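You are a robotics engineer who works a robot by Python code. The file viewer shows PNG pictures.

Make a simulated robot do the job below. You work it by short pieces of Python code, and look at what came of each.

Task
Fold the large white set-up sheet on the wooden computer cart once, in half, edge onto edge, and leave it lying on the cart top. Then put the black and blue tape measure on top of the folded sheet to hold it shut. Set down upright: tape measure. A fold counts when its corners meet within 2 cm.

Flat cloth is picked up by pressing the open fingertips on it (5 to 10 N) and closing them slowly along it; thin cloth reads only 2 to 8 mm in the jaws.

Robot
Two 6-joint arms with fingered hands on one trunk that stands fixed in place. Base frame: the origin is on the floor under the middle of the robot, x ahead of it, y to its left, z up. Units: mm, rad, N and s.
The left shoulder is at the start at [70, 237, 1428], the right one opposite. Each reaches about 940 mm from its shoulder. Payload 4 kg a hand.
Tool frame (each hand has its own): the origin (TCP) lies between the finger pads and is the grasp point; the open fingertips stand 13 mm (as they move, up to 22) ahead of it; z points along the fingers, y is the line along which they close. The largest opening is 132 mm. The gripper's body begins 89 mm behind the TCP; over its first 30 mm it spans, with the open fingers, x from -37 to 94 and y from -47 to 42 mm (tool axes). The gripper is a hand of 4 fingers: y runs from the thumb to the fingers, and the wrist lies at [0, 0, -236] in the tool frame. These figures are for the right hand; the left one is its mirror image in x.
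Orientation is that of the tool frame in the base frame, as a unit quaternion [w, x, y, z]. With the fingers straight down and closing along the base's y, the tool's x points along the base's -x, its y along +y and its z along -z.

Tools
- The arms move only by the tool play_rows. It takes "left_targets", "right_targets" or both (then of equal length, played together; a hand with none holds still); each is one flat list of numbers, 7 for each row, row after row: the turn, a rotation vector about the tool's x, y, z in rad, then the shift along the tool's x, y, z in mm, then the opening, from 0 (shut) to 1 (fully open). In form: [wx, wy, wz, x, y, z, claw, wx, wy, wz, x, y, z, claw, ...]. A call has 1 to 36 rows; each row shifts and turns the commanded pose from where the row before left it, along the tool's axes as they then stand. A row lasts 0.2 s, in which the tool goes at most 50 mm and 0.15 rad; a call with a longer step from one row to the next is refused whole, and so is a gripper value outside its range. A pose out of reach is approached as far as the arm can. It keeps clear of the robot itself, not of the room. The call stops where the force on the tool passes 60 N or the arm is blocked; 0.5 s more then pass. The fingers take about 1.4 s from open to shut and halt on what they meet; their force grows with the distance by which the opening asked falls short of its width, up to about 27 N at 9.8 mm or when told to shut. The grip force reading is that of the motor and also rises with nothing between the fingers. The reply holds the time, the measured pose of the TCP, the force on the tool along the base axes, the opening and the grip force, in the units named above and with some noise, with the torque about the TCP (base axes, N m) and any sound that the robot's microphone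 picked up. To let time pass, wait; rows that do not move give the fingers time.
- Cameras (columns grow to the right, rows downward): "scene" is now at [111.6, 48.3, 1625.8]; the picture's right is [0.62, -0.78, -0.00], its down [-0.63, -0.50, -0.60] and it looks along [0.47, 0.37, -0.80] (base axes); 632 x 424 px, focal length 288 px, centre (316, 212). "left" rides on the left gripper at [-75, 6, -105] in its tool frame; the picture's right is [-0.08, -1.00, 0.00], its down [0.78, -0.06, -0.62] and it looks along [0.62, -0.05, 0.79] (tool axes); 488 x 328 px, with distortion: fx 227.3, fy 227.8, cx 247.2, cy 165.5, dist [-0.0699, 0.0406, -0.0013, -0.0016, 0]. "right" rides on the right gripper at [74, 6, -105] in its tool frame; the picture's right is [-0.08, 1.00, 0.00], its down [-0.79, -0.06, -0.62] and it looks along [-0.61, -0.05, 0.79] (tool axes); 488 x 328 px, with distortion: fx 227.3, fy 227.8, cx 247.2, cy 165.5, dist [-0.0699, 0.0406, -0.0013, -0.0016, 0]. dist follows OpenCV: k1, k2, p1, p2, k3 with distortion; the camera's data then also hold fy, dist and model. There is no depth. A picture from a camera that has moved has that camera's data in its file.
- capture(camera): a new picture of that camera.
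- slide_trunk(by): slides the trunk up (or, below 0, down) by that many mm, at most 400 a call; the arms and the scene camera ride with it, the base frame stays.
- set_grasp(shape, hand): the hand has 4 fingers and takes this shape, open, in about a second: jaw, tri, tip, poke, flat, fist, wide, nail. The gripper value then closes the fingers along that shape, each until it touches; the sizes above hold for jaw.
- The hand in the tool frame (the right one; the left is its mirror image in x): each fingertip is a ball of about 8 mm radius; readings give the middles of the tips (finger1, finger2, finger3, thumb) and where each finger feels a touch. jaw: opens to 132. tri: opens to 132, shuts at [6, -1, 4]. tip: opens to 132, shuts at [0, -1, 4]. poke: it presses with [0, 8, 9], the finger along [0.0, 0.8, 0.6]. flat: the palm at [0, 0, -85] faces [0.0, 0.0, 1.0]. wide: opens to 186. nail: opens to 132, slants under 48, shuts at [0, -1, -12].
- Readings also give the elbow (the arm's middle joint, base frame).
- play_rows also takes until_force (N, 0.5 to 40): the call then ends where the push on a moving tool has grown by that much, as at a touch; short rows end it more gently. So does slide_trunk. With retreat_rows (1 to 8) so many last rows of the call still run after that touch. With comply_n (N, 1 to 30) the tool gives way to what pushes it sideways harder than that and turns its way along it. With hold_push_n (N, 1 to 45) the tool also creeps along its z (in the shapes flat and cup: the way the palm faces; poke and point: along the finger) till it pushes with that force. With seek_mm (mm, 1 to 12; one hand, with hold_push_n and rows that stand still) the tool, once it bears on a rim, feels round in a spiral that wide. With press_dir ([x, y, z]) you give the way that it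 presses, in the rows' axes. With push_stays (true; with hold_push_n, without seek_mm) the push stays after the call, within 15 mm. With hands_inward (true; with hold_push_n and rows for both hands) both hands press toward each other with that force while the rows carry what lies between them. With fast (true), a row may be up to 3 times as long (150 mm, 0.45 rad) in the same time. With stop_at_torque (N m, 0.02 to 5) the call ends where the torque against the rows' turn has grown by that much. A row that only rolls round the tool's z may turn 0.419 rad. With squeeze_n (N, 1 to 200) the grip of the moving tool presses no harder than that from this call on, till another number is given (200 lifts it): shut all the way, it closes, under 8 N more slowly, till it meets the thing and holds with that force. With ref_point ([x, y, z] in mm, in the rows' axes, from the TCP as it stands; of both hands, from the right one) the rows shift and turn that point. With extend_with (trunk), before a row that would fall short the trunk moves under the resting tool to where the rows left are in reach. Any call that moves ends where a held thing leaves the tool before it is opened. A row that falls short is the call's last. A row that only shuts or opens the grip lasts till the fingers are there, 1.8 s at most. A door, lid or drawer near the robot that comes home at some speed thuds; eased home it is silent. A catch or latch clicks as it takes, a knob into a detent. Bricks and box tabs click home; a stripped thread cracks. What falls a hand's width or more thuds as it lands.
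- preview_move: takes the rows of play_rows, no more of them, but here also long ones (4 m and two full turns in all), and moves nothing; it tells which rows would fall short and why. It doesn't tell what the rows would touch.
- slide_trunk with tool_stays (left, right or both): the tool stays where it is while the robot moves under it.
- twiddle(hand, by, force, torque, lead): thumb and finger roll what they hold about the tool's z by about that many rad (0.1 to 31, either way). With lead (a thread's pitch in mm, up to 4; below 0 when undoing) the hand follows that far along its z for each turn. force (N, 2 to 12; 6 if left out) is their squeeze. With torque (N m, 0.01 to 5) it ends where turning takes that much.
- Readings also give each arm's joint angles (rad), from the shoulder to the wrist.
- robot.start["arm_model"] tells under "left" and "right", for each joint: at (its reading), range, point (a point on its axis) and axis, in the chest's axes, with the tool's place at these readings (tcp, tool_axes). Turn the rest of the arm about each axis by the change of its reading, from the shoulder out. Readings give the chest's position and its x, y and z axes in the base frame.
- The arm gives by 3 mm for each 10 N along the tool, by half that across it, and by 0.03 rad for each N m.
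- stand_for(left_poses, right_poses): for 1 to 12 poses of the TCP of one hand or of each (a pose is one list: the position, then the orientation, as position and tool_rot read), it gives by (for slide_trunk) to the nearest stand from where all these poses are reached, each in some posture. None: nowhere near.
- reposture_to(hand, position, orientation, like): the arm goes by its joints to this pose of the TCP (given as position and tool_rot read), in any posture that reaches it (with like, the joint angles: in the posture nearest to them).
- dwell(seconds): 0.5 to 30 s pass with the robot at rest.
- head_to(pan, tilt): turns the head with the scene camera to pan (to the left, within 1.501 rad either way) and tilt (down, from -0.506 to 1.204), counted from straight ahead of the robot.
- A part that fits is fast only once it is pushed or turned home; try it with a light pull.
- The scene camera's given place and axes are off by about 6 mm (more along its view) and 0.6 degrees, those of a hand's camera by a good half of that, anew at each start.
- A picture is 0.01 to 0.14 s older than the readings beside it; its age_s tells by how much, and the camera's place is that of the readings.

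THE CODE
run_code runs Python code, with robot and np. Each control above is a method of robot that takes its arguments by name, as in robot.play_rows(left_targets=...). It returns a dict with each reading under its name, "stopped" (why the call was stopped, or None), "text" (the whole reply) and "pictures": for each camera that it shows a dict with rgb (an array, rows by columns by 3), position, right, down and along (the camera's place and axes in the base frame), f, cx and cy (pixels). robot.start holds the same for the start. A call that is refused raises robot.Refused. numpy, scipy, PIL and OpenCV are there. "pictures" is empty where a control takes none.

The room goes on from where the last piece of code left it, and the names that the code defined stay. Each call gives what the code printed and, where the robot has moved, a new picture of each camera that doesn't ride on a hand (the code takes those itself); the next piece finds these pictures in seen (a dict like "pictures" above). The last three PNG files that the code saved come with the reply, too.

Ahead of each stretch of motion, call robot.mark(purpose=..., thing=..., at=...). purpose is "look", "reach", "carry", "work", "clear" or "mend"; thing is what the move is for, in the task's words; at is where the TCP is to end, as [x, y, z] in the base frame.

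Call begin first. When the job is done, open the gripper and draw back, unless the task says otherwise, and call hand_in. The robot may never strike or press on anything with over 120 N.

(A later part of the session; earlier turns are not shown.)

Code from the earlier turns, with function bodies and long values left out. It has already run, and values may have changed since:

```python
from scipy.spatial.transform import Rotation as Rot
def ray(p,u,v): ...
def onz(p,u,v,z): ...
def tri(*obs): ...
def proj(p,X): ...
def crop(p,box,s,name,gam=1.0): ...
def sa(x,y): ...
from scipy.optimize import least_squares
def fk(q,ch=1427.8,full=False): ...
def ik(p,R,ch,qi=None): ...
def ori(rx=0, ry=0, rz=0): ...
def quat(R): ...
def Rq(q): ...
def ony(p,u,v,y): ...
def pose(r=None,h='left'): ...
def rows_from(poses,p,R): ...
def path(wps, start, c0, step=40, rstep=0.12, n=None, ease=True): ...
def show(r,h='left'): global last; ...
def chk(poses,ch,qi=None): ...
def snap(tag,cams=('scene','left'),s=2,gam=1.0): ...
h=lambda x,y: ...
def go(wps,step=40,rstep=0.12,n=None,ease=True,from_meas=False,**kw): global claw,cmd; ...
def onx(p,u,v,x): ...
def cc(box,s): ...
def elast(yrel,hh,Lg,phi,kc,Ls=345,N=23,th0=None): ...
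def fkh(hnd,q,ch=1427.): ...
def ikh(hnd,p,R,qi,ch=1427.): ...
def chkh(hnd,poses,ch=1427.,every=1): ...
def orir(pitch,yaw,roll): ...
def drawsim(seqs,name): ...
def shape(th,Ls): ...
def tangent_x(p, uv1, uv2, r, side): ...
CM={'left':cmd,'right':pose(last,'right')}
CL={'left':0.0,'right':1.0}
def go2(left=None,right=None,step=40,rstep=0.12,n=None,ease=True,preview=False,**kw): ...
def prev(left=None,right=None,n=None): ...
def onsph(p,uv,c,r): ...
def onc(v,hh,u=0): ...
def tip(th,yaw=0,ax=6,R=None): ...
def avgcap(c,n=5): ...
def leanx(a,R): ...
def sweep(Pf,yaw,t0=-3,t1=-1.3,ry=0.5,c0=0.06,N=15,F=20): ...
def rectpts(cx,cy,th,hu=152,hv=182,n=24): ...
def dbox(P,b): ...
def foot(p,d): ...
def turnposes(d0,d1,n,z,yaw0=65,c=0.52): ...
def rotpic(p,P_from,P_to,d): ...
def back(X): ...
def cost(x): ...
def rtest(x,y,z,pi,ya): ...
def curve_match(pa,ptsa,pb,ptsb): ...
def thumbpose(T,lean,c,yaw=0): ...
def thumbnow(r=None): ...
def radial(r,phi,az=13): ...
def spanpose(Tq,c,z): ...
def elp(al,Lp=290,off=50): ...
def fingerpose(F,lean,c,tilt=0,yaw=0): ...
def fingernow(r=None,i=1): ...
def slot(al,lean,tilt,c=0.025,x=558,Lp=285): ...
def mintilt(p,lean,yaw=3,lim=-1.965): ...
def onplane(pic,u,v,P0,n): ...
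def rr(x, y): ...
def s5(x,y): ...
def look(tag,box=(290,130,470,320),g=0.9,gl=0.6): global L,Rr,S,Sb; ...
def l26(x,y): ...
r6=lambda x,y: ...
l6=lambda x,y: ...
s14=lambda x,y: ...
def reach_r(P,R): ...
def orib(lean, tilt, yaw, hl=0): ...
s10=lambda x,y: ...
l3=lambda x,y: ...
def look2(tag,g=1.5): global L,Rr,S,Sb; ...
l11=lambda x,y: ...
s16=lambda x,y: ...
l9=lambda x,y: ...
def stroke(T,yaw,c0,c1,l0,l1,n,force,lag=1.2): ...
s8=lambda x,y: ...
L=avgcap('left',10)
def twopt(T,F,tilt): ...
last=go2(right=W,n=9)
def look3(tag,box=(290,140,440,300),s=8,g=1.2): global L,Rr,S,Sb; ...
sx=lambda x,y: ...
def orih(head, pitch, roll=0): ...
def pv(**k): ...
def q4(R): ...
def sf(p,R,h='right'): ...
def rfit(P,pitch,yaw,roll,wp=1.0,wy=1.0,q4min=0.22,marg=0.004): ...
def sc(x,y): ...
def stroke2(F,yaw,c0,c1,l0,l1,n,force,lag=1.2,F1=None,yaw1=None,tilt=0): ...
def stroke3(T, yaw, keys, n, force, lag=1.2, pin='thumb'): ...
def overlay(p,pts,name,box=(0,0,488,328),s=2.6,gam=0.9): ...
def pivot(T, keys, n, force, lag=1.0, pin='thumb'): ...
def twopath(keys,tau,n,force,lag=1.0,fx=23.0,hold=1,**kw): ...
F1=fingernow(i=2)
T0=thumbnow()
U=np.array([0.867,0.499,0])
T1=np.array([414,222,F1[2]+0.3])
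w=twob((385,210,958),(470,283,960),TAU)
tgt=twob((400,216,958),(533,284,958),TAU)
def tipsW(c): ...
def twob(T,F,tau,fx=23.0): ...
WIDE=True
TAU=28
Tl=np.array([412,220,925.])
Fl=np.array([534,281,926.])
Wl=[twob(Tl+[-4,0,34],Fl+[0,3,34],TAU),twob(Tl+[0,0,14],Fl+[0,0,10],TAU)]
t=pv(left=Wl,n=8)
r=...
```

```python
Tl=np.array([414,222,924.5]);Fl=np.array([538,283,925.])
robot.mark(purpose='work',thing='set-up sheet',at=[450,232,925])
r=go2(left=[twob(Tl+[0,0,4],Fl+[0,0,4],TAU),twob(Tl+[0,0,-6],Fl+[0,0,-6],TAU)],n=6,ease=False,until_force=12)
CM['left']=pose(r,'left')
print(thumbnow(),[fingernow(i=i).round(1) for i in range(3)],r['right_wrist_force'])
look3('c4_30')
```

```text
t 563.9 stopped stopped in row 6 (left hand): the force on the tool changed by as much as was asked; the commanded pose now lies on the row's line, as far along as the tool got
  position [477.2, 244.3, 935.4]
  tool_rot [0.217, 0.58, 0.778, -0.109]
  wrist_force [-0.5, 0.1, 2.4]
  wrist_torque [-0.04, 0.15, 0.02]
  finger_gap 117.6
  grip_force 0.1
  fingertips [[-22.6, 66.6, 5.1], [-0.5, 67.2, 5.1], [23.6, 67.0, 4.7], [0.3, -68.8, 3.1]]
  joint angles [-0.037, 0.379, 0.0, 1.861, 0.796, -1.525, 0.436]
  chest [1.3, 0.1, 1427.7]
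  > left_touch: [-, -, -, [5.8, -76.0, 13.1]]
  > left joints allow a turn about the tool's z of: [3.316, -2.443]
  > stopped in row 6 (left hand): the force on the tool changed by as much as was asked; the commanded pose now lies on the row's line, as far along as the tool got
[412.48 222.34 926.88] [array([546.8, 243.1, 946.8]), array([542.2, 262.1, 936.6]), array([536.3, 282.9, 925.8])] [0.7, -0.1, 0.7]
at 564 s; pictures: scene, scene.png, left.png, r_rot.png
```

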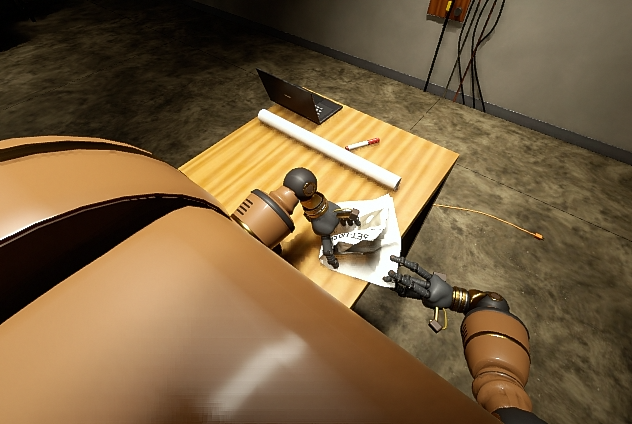

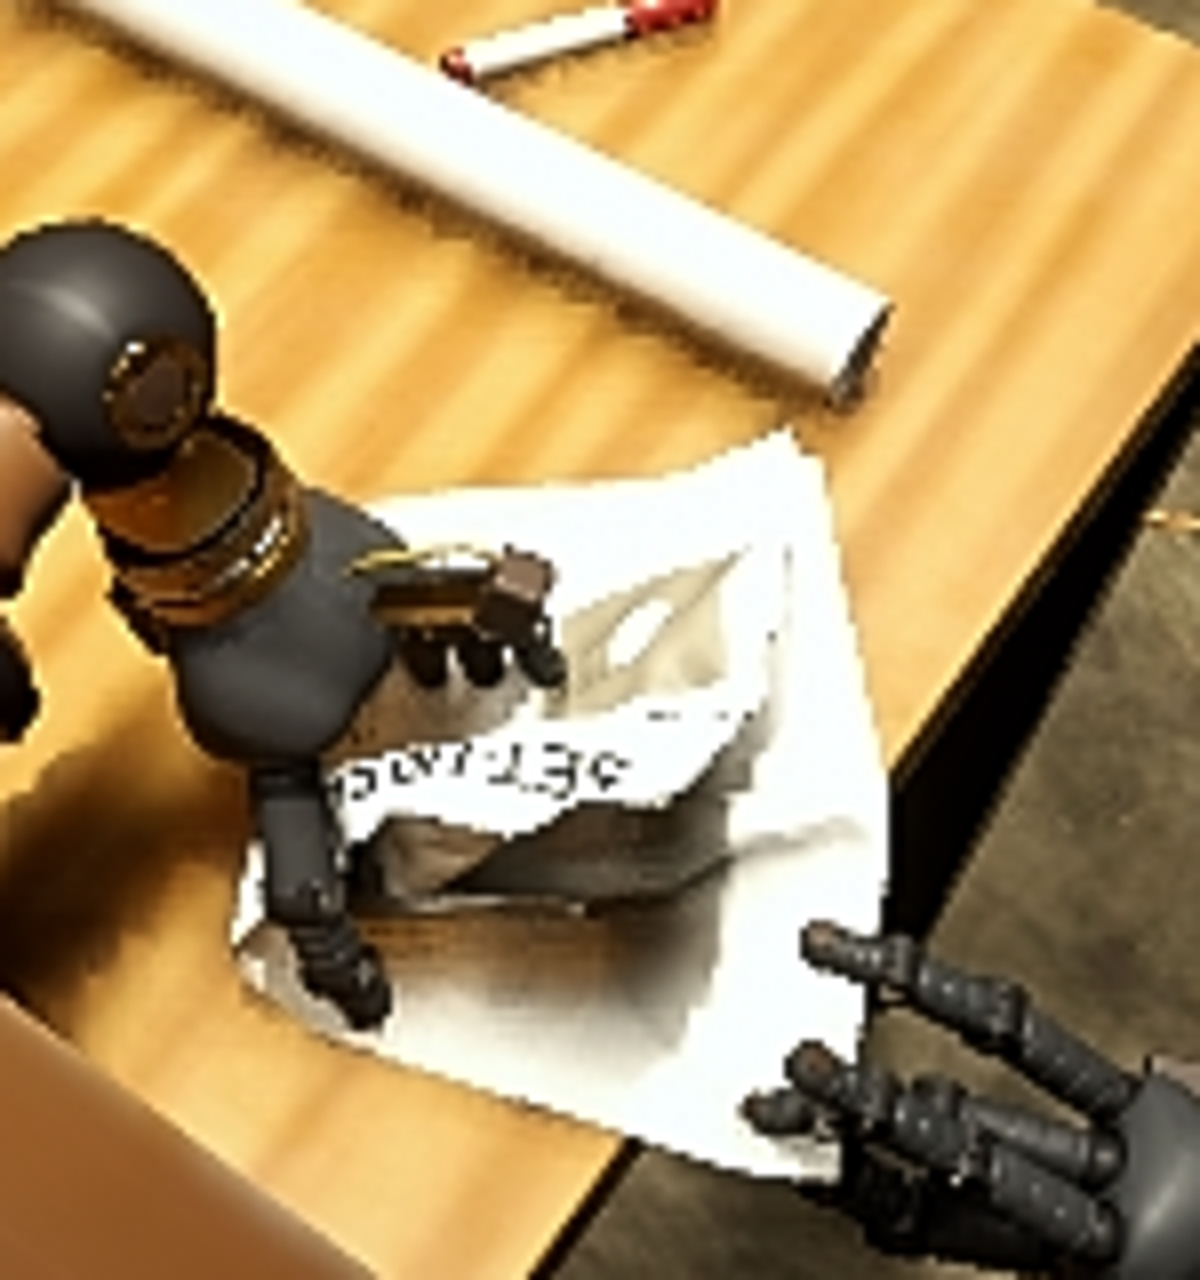

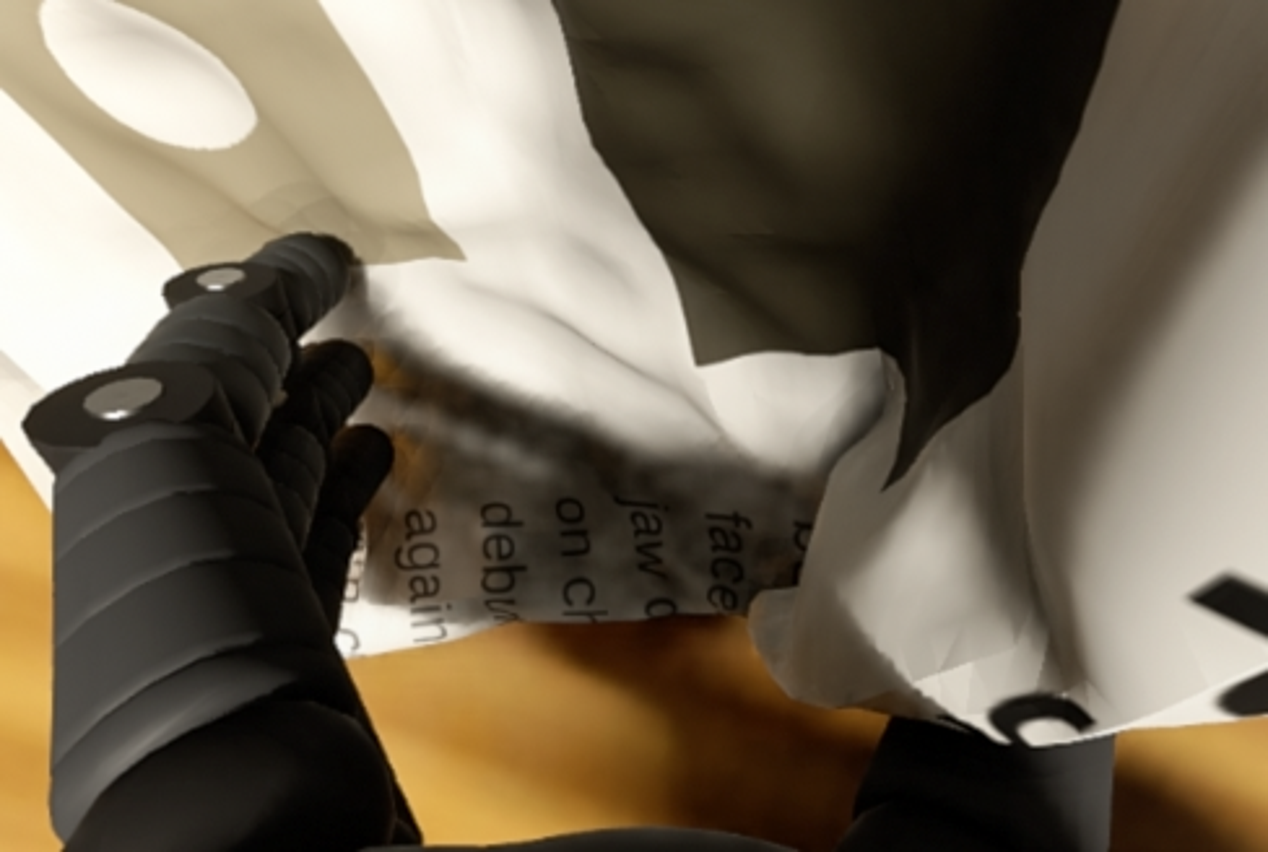

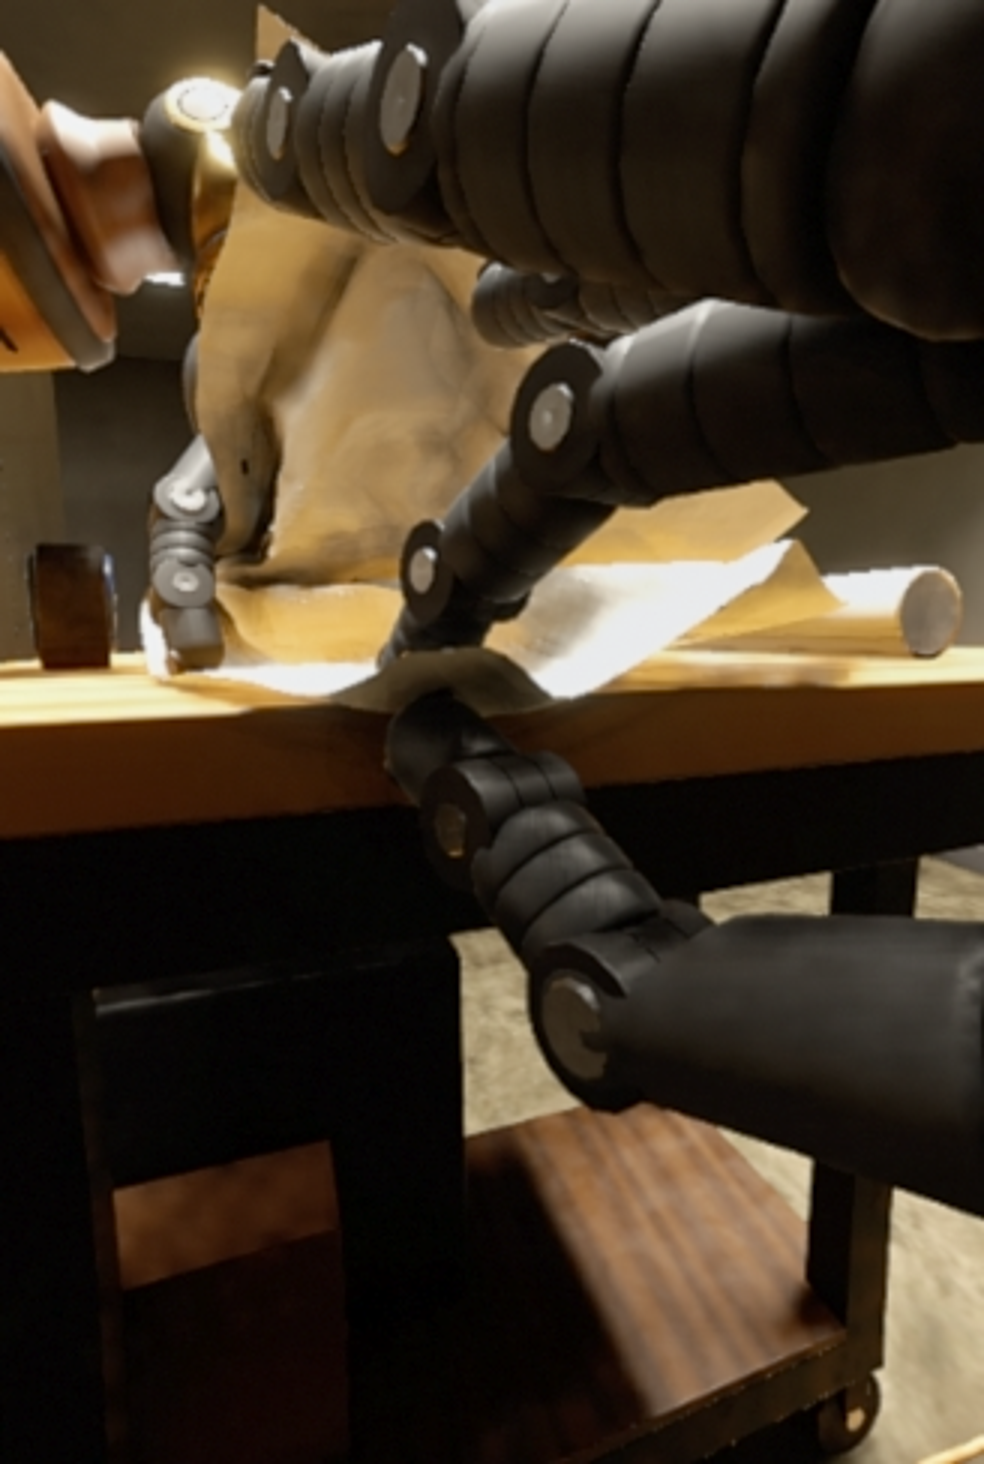

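```python
T0=thumbnow();F0=fingernow(i=2);CM['left']=pose(last,'left')
w1=twob(T0+[-4,-1,14],F0+[0,1,14],TAU);w2=twob((368,222,962),(535,305,968),TAU)
Wl=[w1,w2,((470,310,1025),w2[1],0.85)]
Wl2=[((515,345,1062),orib(-8,17,-100),0.65),((520,350,1065),orib(-6,17,-150),0.6),((505,335,1060),orib(-6,17,-200),0.7),((455,290,1040),orib(-8,16,-240),0.95)]
for w in Wl2: print(ikh('left',np.array(w[0],float),w[1],[0.1,0.3,0,1.9,0.5,-1.8,-1.0]))
print(pv(left=Wl,n=10));print(pv(left=Wl+Wl2,n=36))
```

```text
(array([ 0.14,  0.63,  0.  ,  2.02,  0.76, -1.74,  0.15]), np.float64(1.6282440007933888e-13))
(array([ 0.17,  0.6 ,  0.  ,  2.01,  0.71, -1.78, -0.74]), np.float64(3.452797480332772e-13))
(array([ 0.12,  0.58,  0.  ,  2.07,  0.69, -1.79, -1.59]), np.float64(2.8099331140773303e-13))
(array([-0.02,  0.5 ,  0.  ,  2.21,  0.62, -1.8 , -2.25]), np.float64(2.660424948592433e-13))
OK
OK
at 564 s; pictures: scene
```

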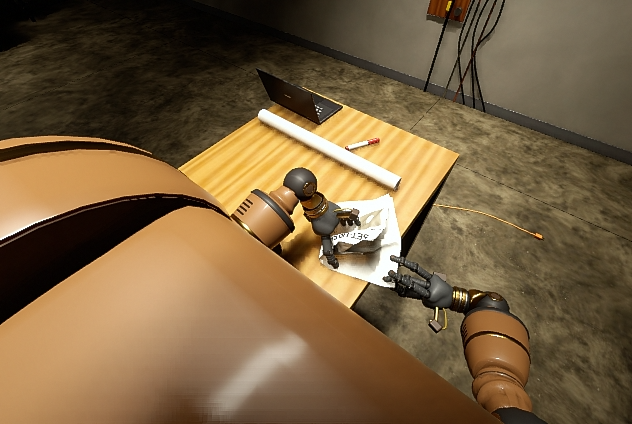

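```python
robot.mark(purpose='mend',thing='set-up sheet',at=[455,290,1040])
r=go2(left=Wl+Wl2,n=34,rstep=0.14)
look3('c4_31');print(thumbnow(),[fingernow(i=i).round() for i in range(3)],r['right_wrist_force'])
```

```text
t 571.2 stopped None
  position [453.4, 289.7, 1038.0]
  tool_rot [-0.012, 0.858, -0.489, 0.158]
  wrist_force [0.2, -0.6, 0.2]
  wrist_torque [-0.02, 0.02, -0.03]
  finger_gap 174.4
  grip_force 0.0
  fingertips [[-22.6, 97.5, -9.1], [-0.1, 95.8, -9.3], [22.1, 95.7, -9.1], [0.5, -98.1, -12.7]]
  joint angles [-0.033, 0.503, 0.0, 2.224, 0.621, -1.785, -2.248]
  chest [1.7, 0.3, 1427.8]
  > left joints allow a turn about the tool's z of: [0.698, -5.236]
[ 531.96  342.15 1067.36] [array([ 359.,  259., 1024.]), array([ 371.,  241., 1030.]), array([ 381.,  222., 1036.])] [-0.3, -0.4, 0.5]
at 571 s; pictures: scene, scene.png, left.png, r_rot.png
```

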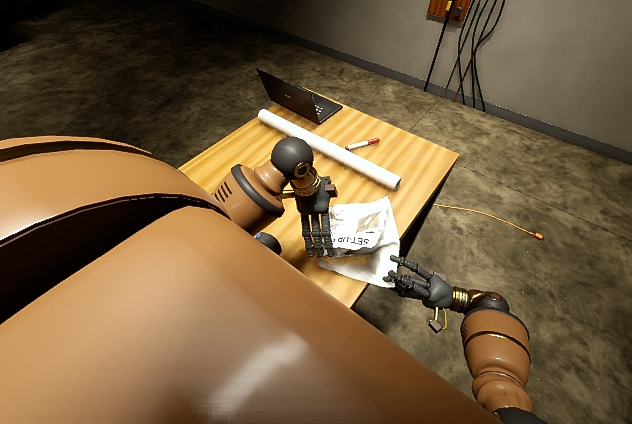

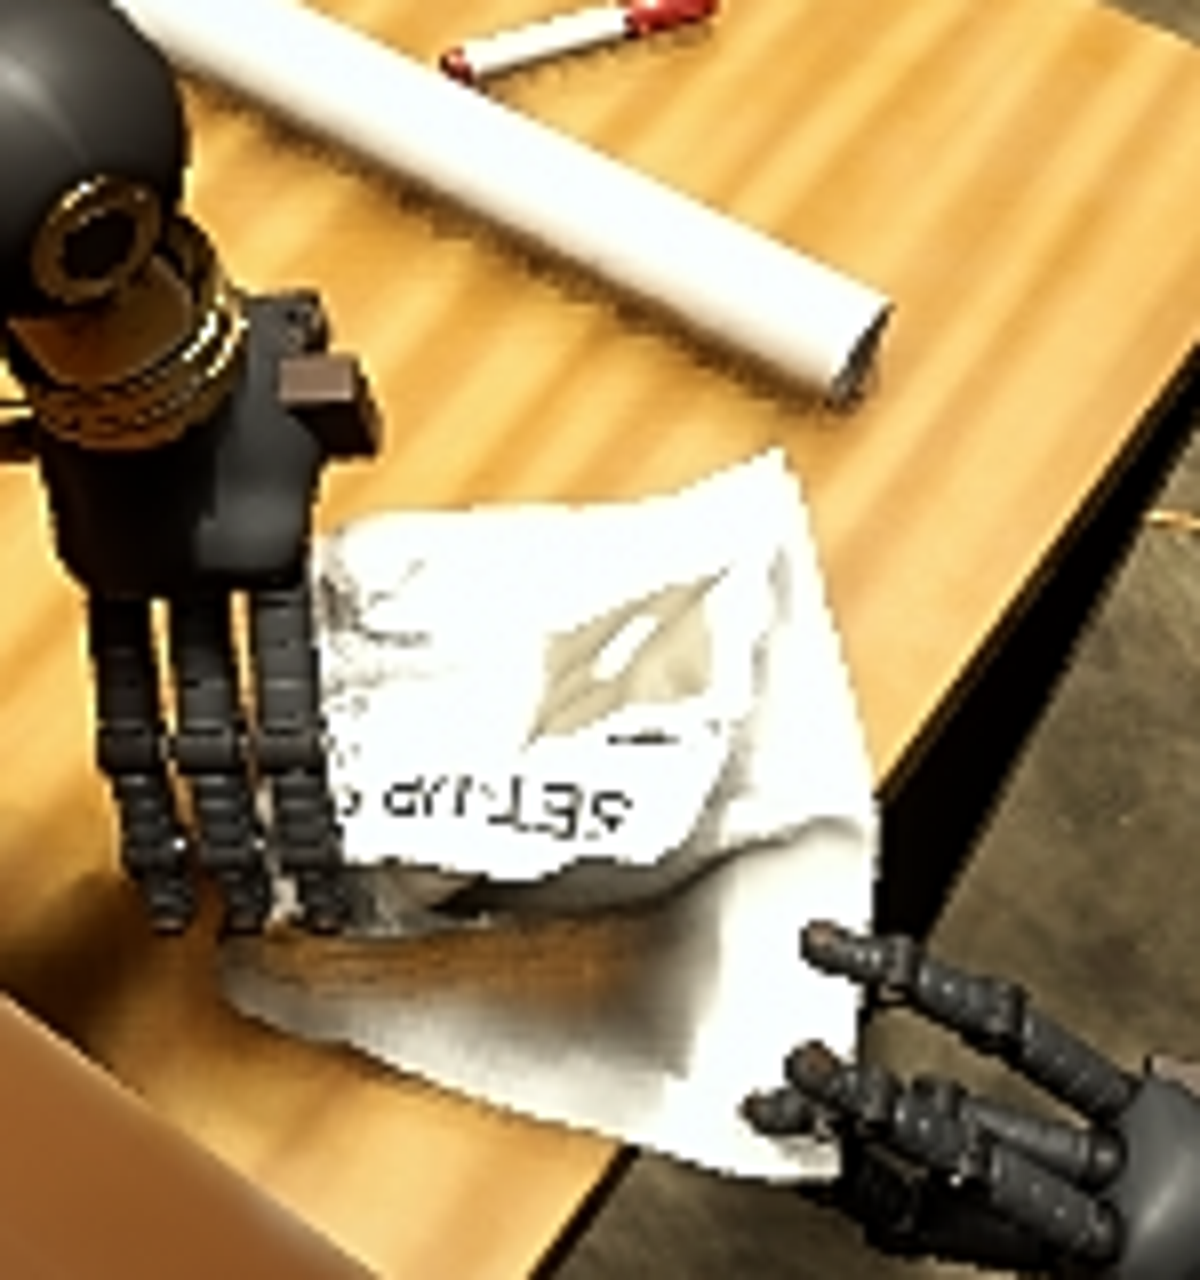

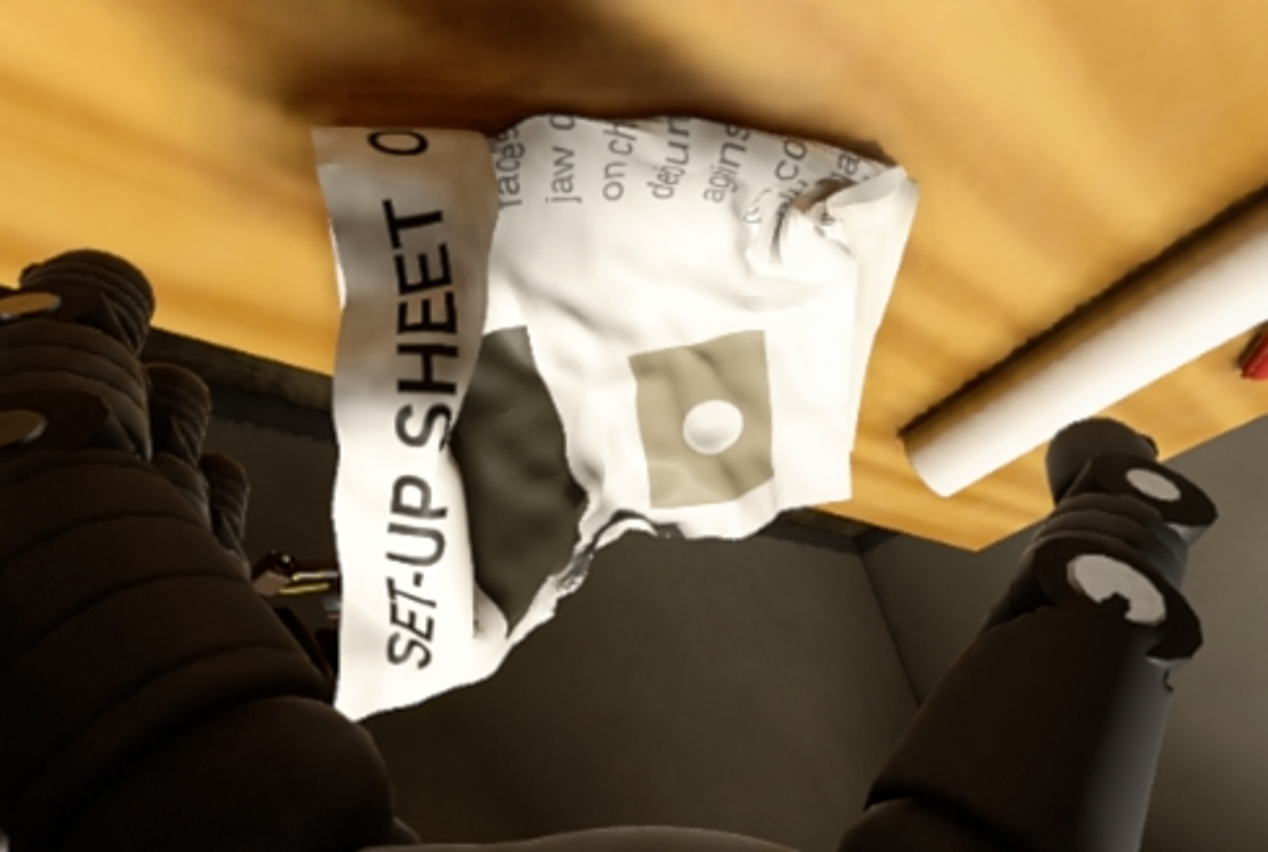

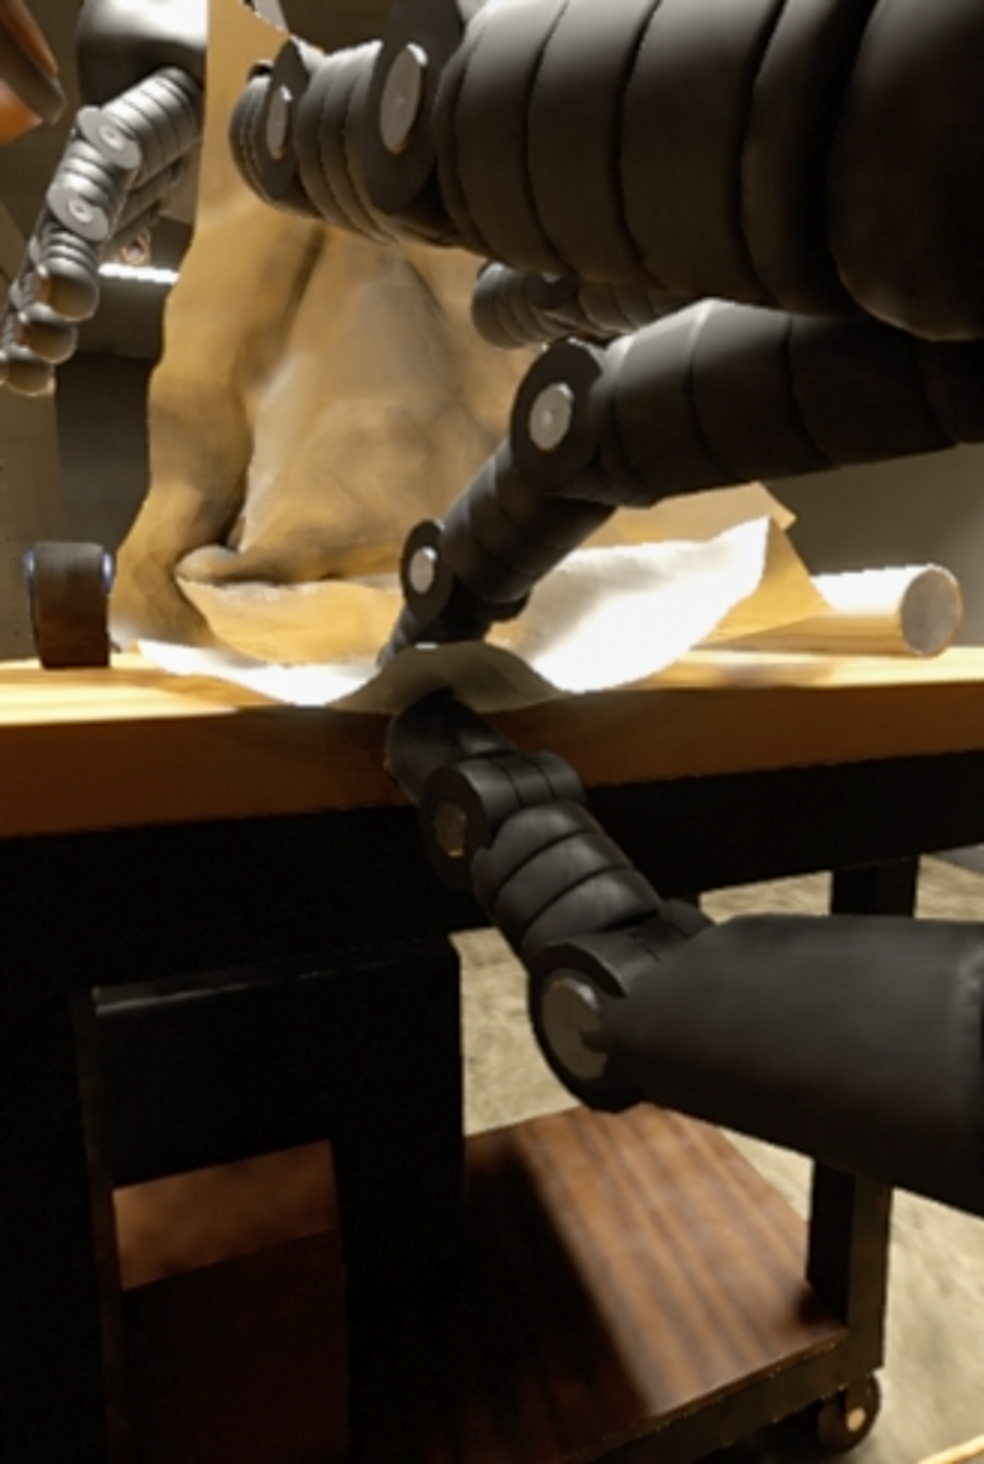

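```python
def twob(T,F,tau,fx=23.0):
    T=np.array(T,float);F=np.array(F,float);d=F-T
    def mk(x): return ori(x[1],0,x[0])@Rot.from_euler('y',-tau,degrees=True).as_matrix()
    def tp(c):
        if WIDE: a,b=tipsW(c);b=b.copy();b[0]=fx;return a,b
        return np.array([0,-(9.5+66*c),4.0]),np.array([fx,8+66*c,5.0])
    f=lambda x:mk(x)@(tp(x[2])[1]-tp(x[2])[0])-d
    s=least_squares(f,[np.degrees(np.arctan2(d[1],d[0]))-90,0,0.6]);R=mk(s.x);c=float(min(1,s.x[2]))
    return (T-R@tp(c)[0],R,c)
CM['left']=pose(last,'left');CL['left']=0.95
Wl=[twob((528,318,1015),(358,222,990),-12,0),twob((538,297,968),(368,200,956),-6,0),twob((543,291,951),(408,213,947),-2,0)]
for w in Wl+[twob((545,291,925.5),(413,215,924.5),0,0),twob((545,291,925.5),(368,189,924.5),0,0)]: print(w[0].round(),round(w[2],2),ikh('left',w[0],w[1],[0.1,0.1,0,1.9,0.2,-1.8,-2.5])[0].round(2))
t=pv(left=Wl,n=12);print(t)
if t=='OK':
    robot.mark(purpose='reach',thing='set-up sheet',at=[479,253,930])
    r=go2(left=Wl[:2],n=8)
    r=go2(left=Wl[2:],n=6,ease=False)
    look3('c4_32');print(thumbnow(),[fingernow(i=i).round() for i in range(3)],r['right_wrist_force'])
```

```text
[446. 269. 992.] 0.97 [-0.04  0.31  0.    2.13  0.45 -1.84 -2.42]
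[454. 248. 952.] 0.96 [ 0.02  0.11  0.    1.98  0.19 -1.91 -2.55]
[476. 252. 952.] 0.75 [ 0.12  0.07  0.    1.87  0.1  -1.96 -2.59]
[479. 253. 929.] 0.73 [ 0.13  0.05  0.    1.79  0.06 -1.92 -2.61]
[457. 240. 911.] 1.0 [ 0.07  0.02  0.    1.82  0.02 -1.89 -2.61]
OK
t 573.1 stopped None
  position [453.9, 248.5, 952.3]
  tool_rot [0.006, 0.863, -0.502, 0.059]
  wrist_force [-1.1, 0.0, 0.1]
  wrist_torque [0.01, -0.05, 0.01]
  finger_gap 178.7
  grip_force 0.1
  fingertips [[-23.3, 97.5, -9.9], [-0.2, 99.3, -10.1], [23.4, 98.7, -9.5], [0.2, -99.6, -13.5]]
  joint angles [0.019, 0.11, 0.0, 1.99, 0.188, -1.904, -2.552]
  chest [1.7, 0.1, 1427.8]
  > left joints allow a turn about the tool's z of: [0.349, -5.411]
t 574.8 stopped None
  position [476.1, 252.2, 951.3]
  tool_rot [0.0, 0.868, -0.496, 0.019]
  wrist_force [1.3, 0.6, -0.1]
  wrist_torque [0.0, 0.03, -0.01]
  finger_gap 143.9
  grip_force 3.7
  fingertips [[-22.7, 79.2, 2.5], [-0.2, 77.6, 3.5], [23.6, 78.1, 2.5], [-0.3, -79.4, 1.2]]
  joint angles [0.119, 0.07, 0.0, 1.876, 0.094, -1.96, -2.581]
  chest [1.8, 0.2, 1427.8]
  > left joints allow a turn about the tool's z of: [0.349, -5.585]
[544.37 292.76 951.59] [array([396., 231., 947.]), array([409., 213., 946.]), array([421., 192., 948.])] [0.0, -0.3, 0.5]
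at 575 s; pictures: scene, scene.png, left.png, r_rot.png
```

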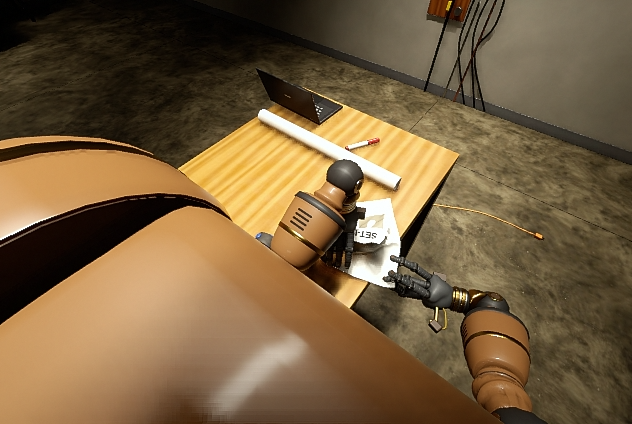

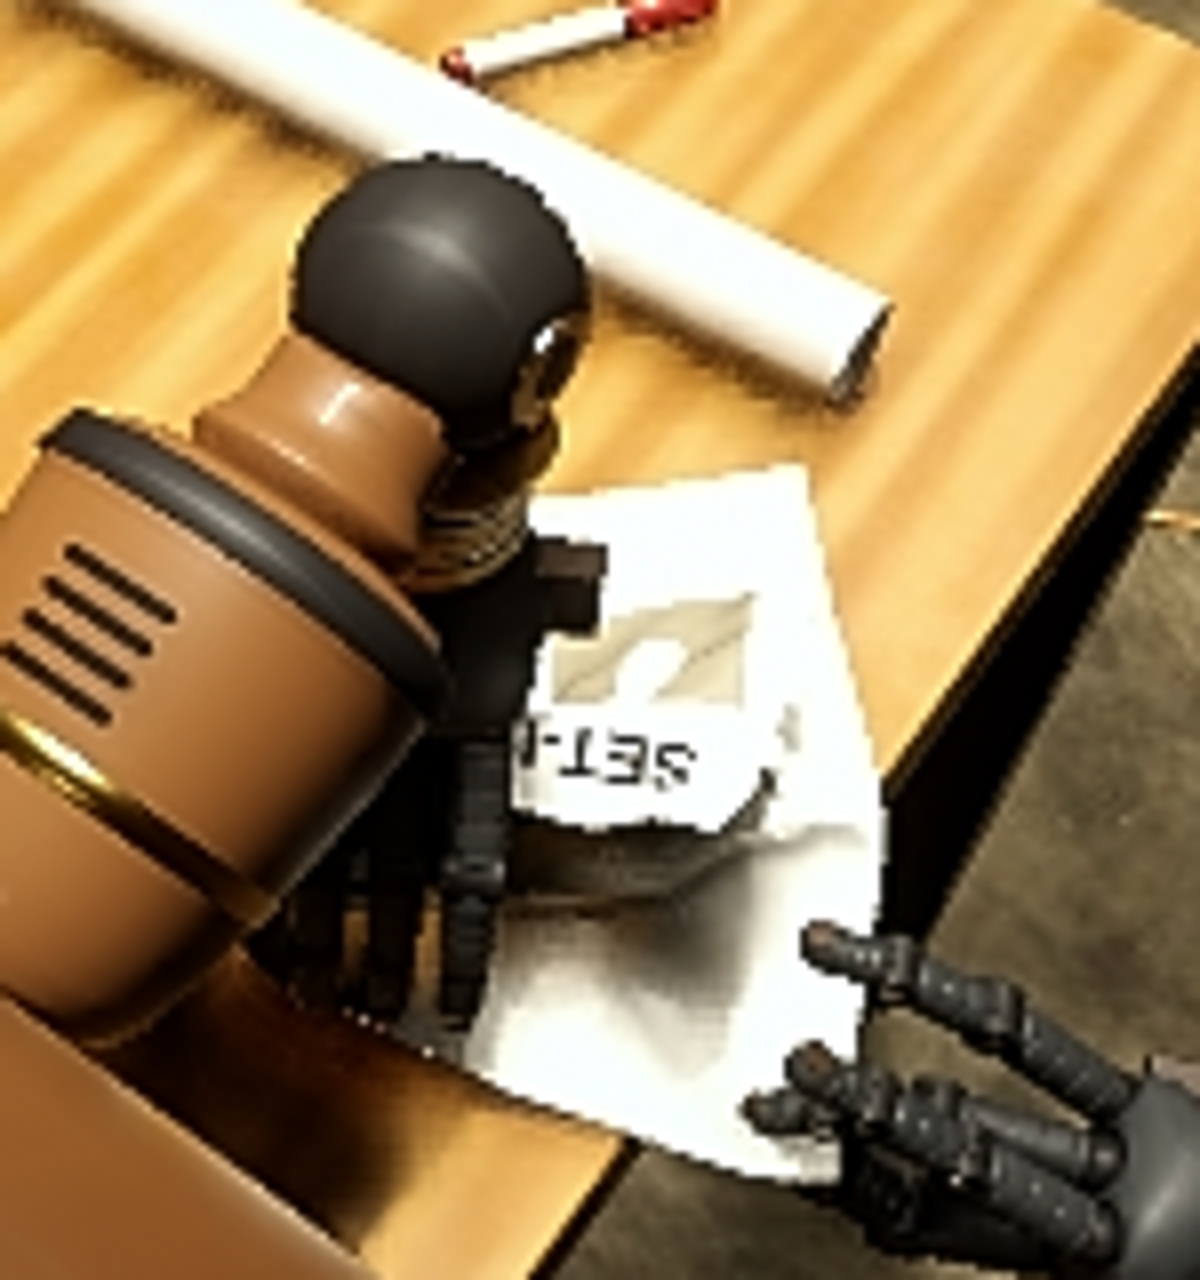

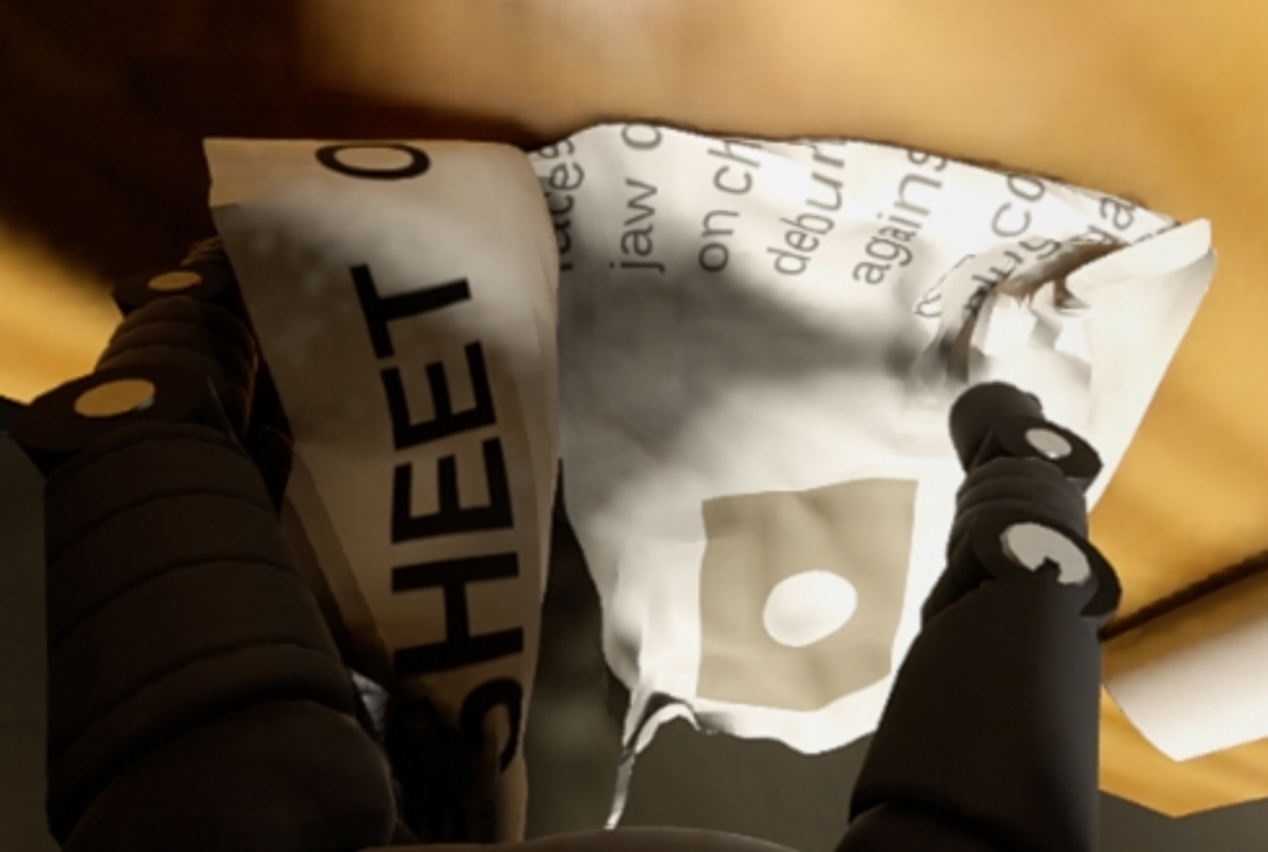

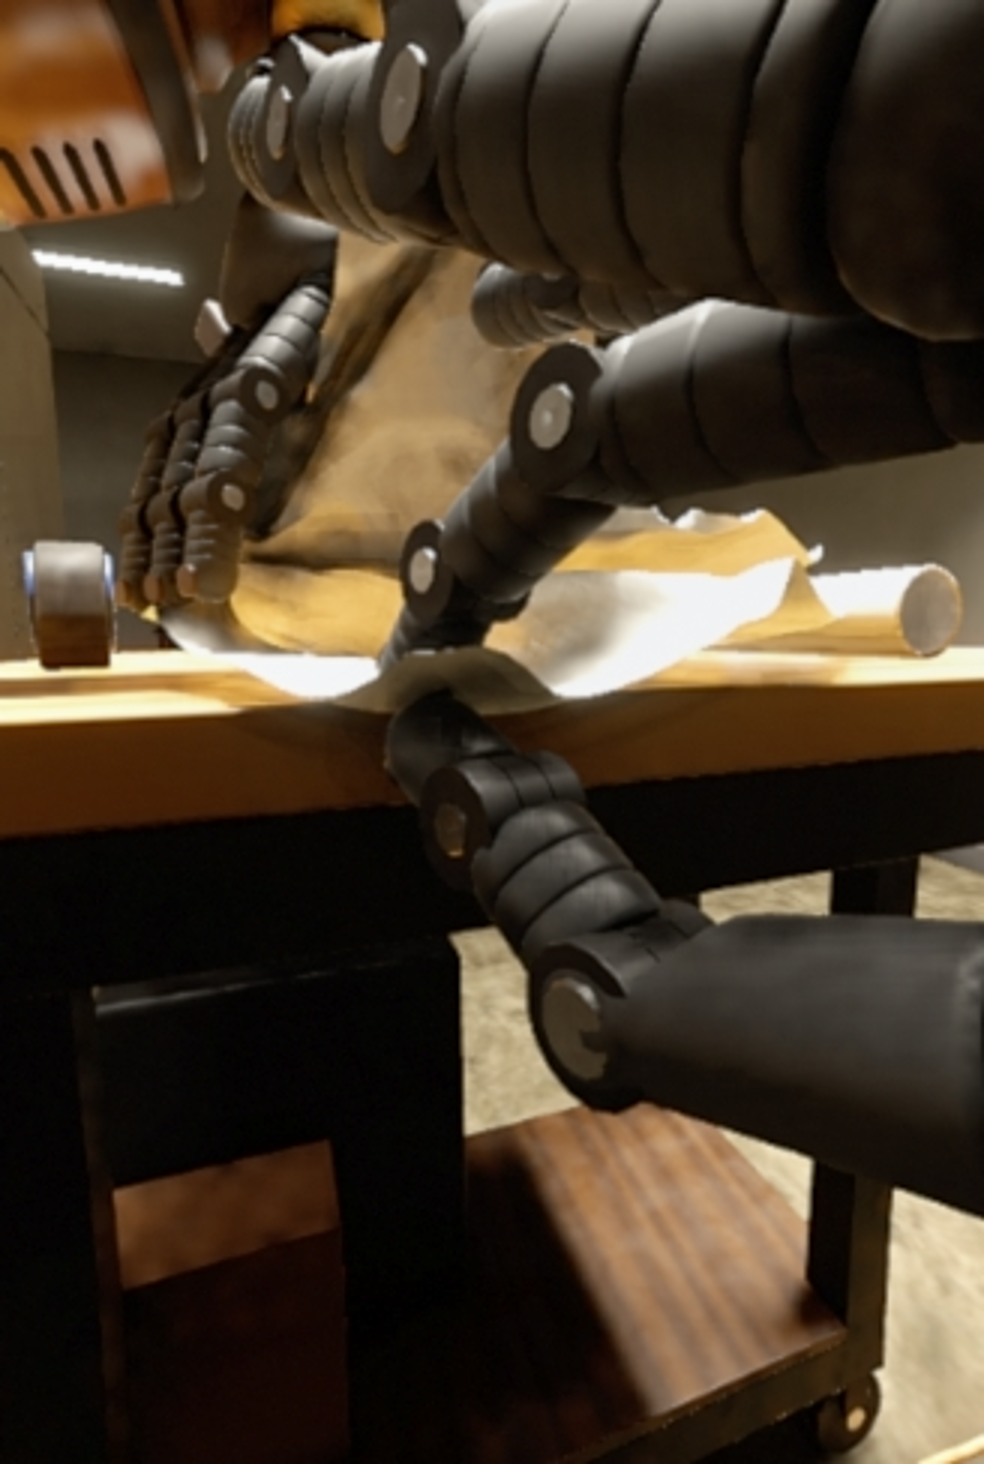

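```python
import inspect
look3('c5_0')
```

```text
at 575 s; pictures: scene.png, left.png, r_rot.png
```

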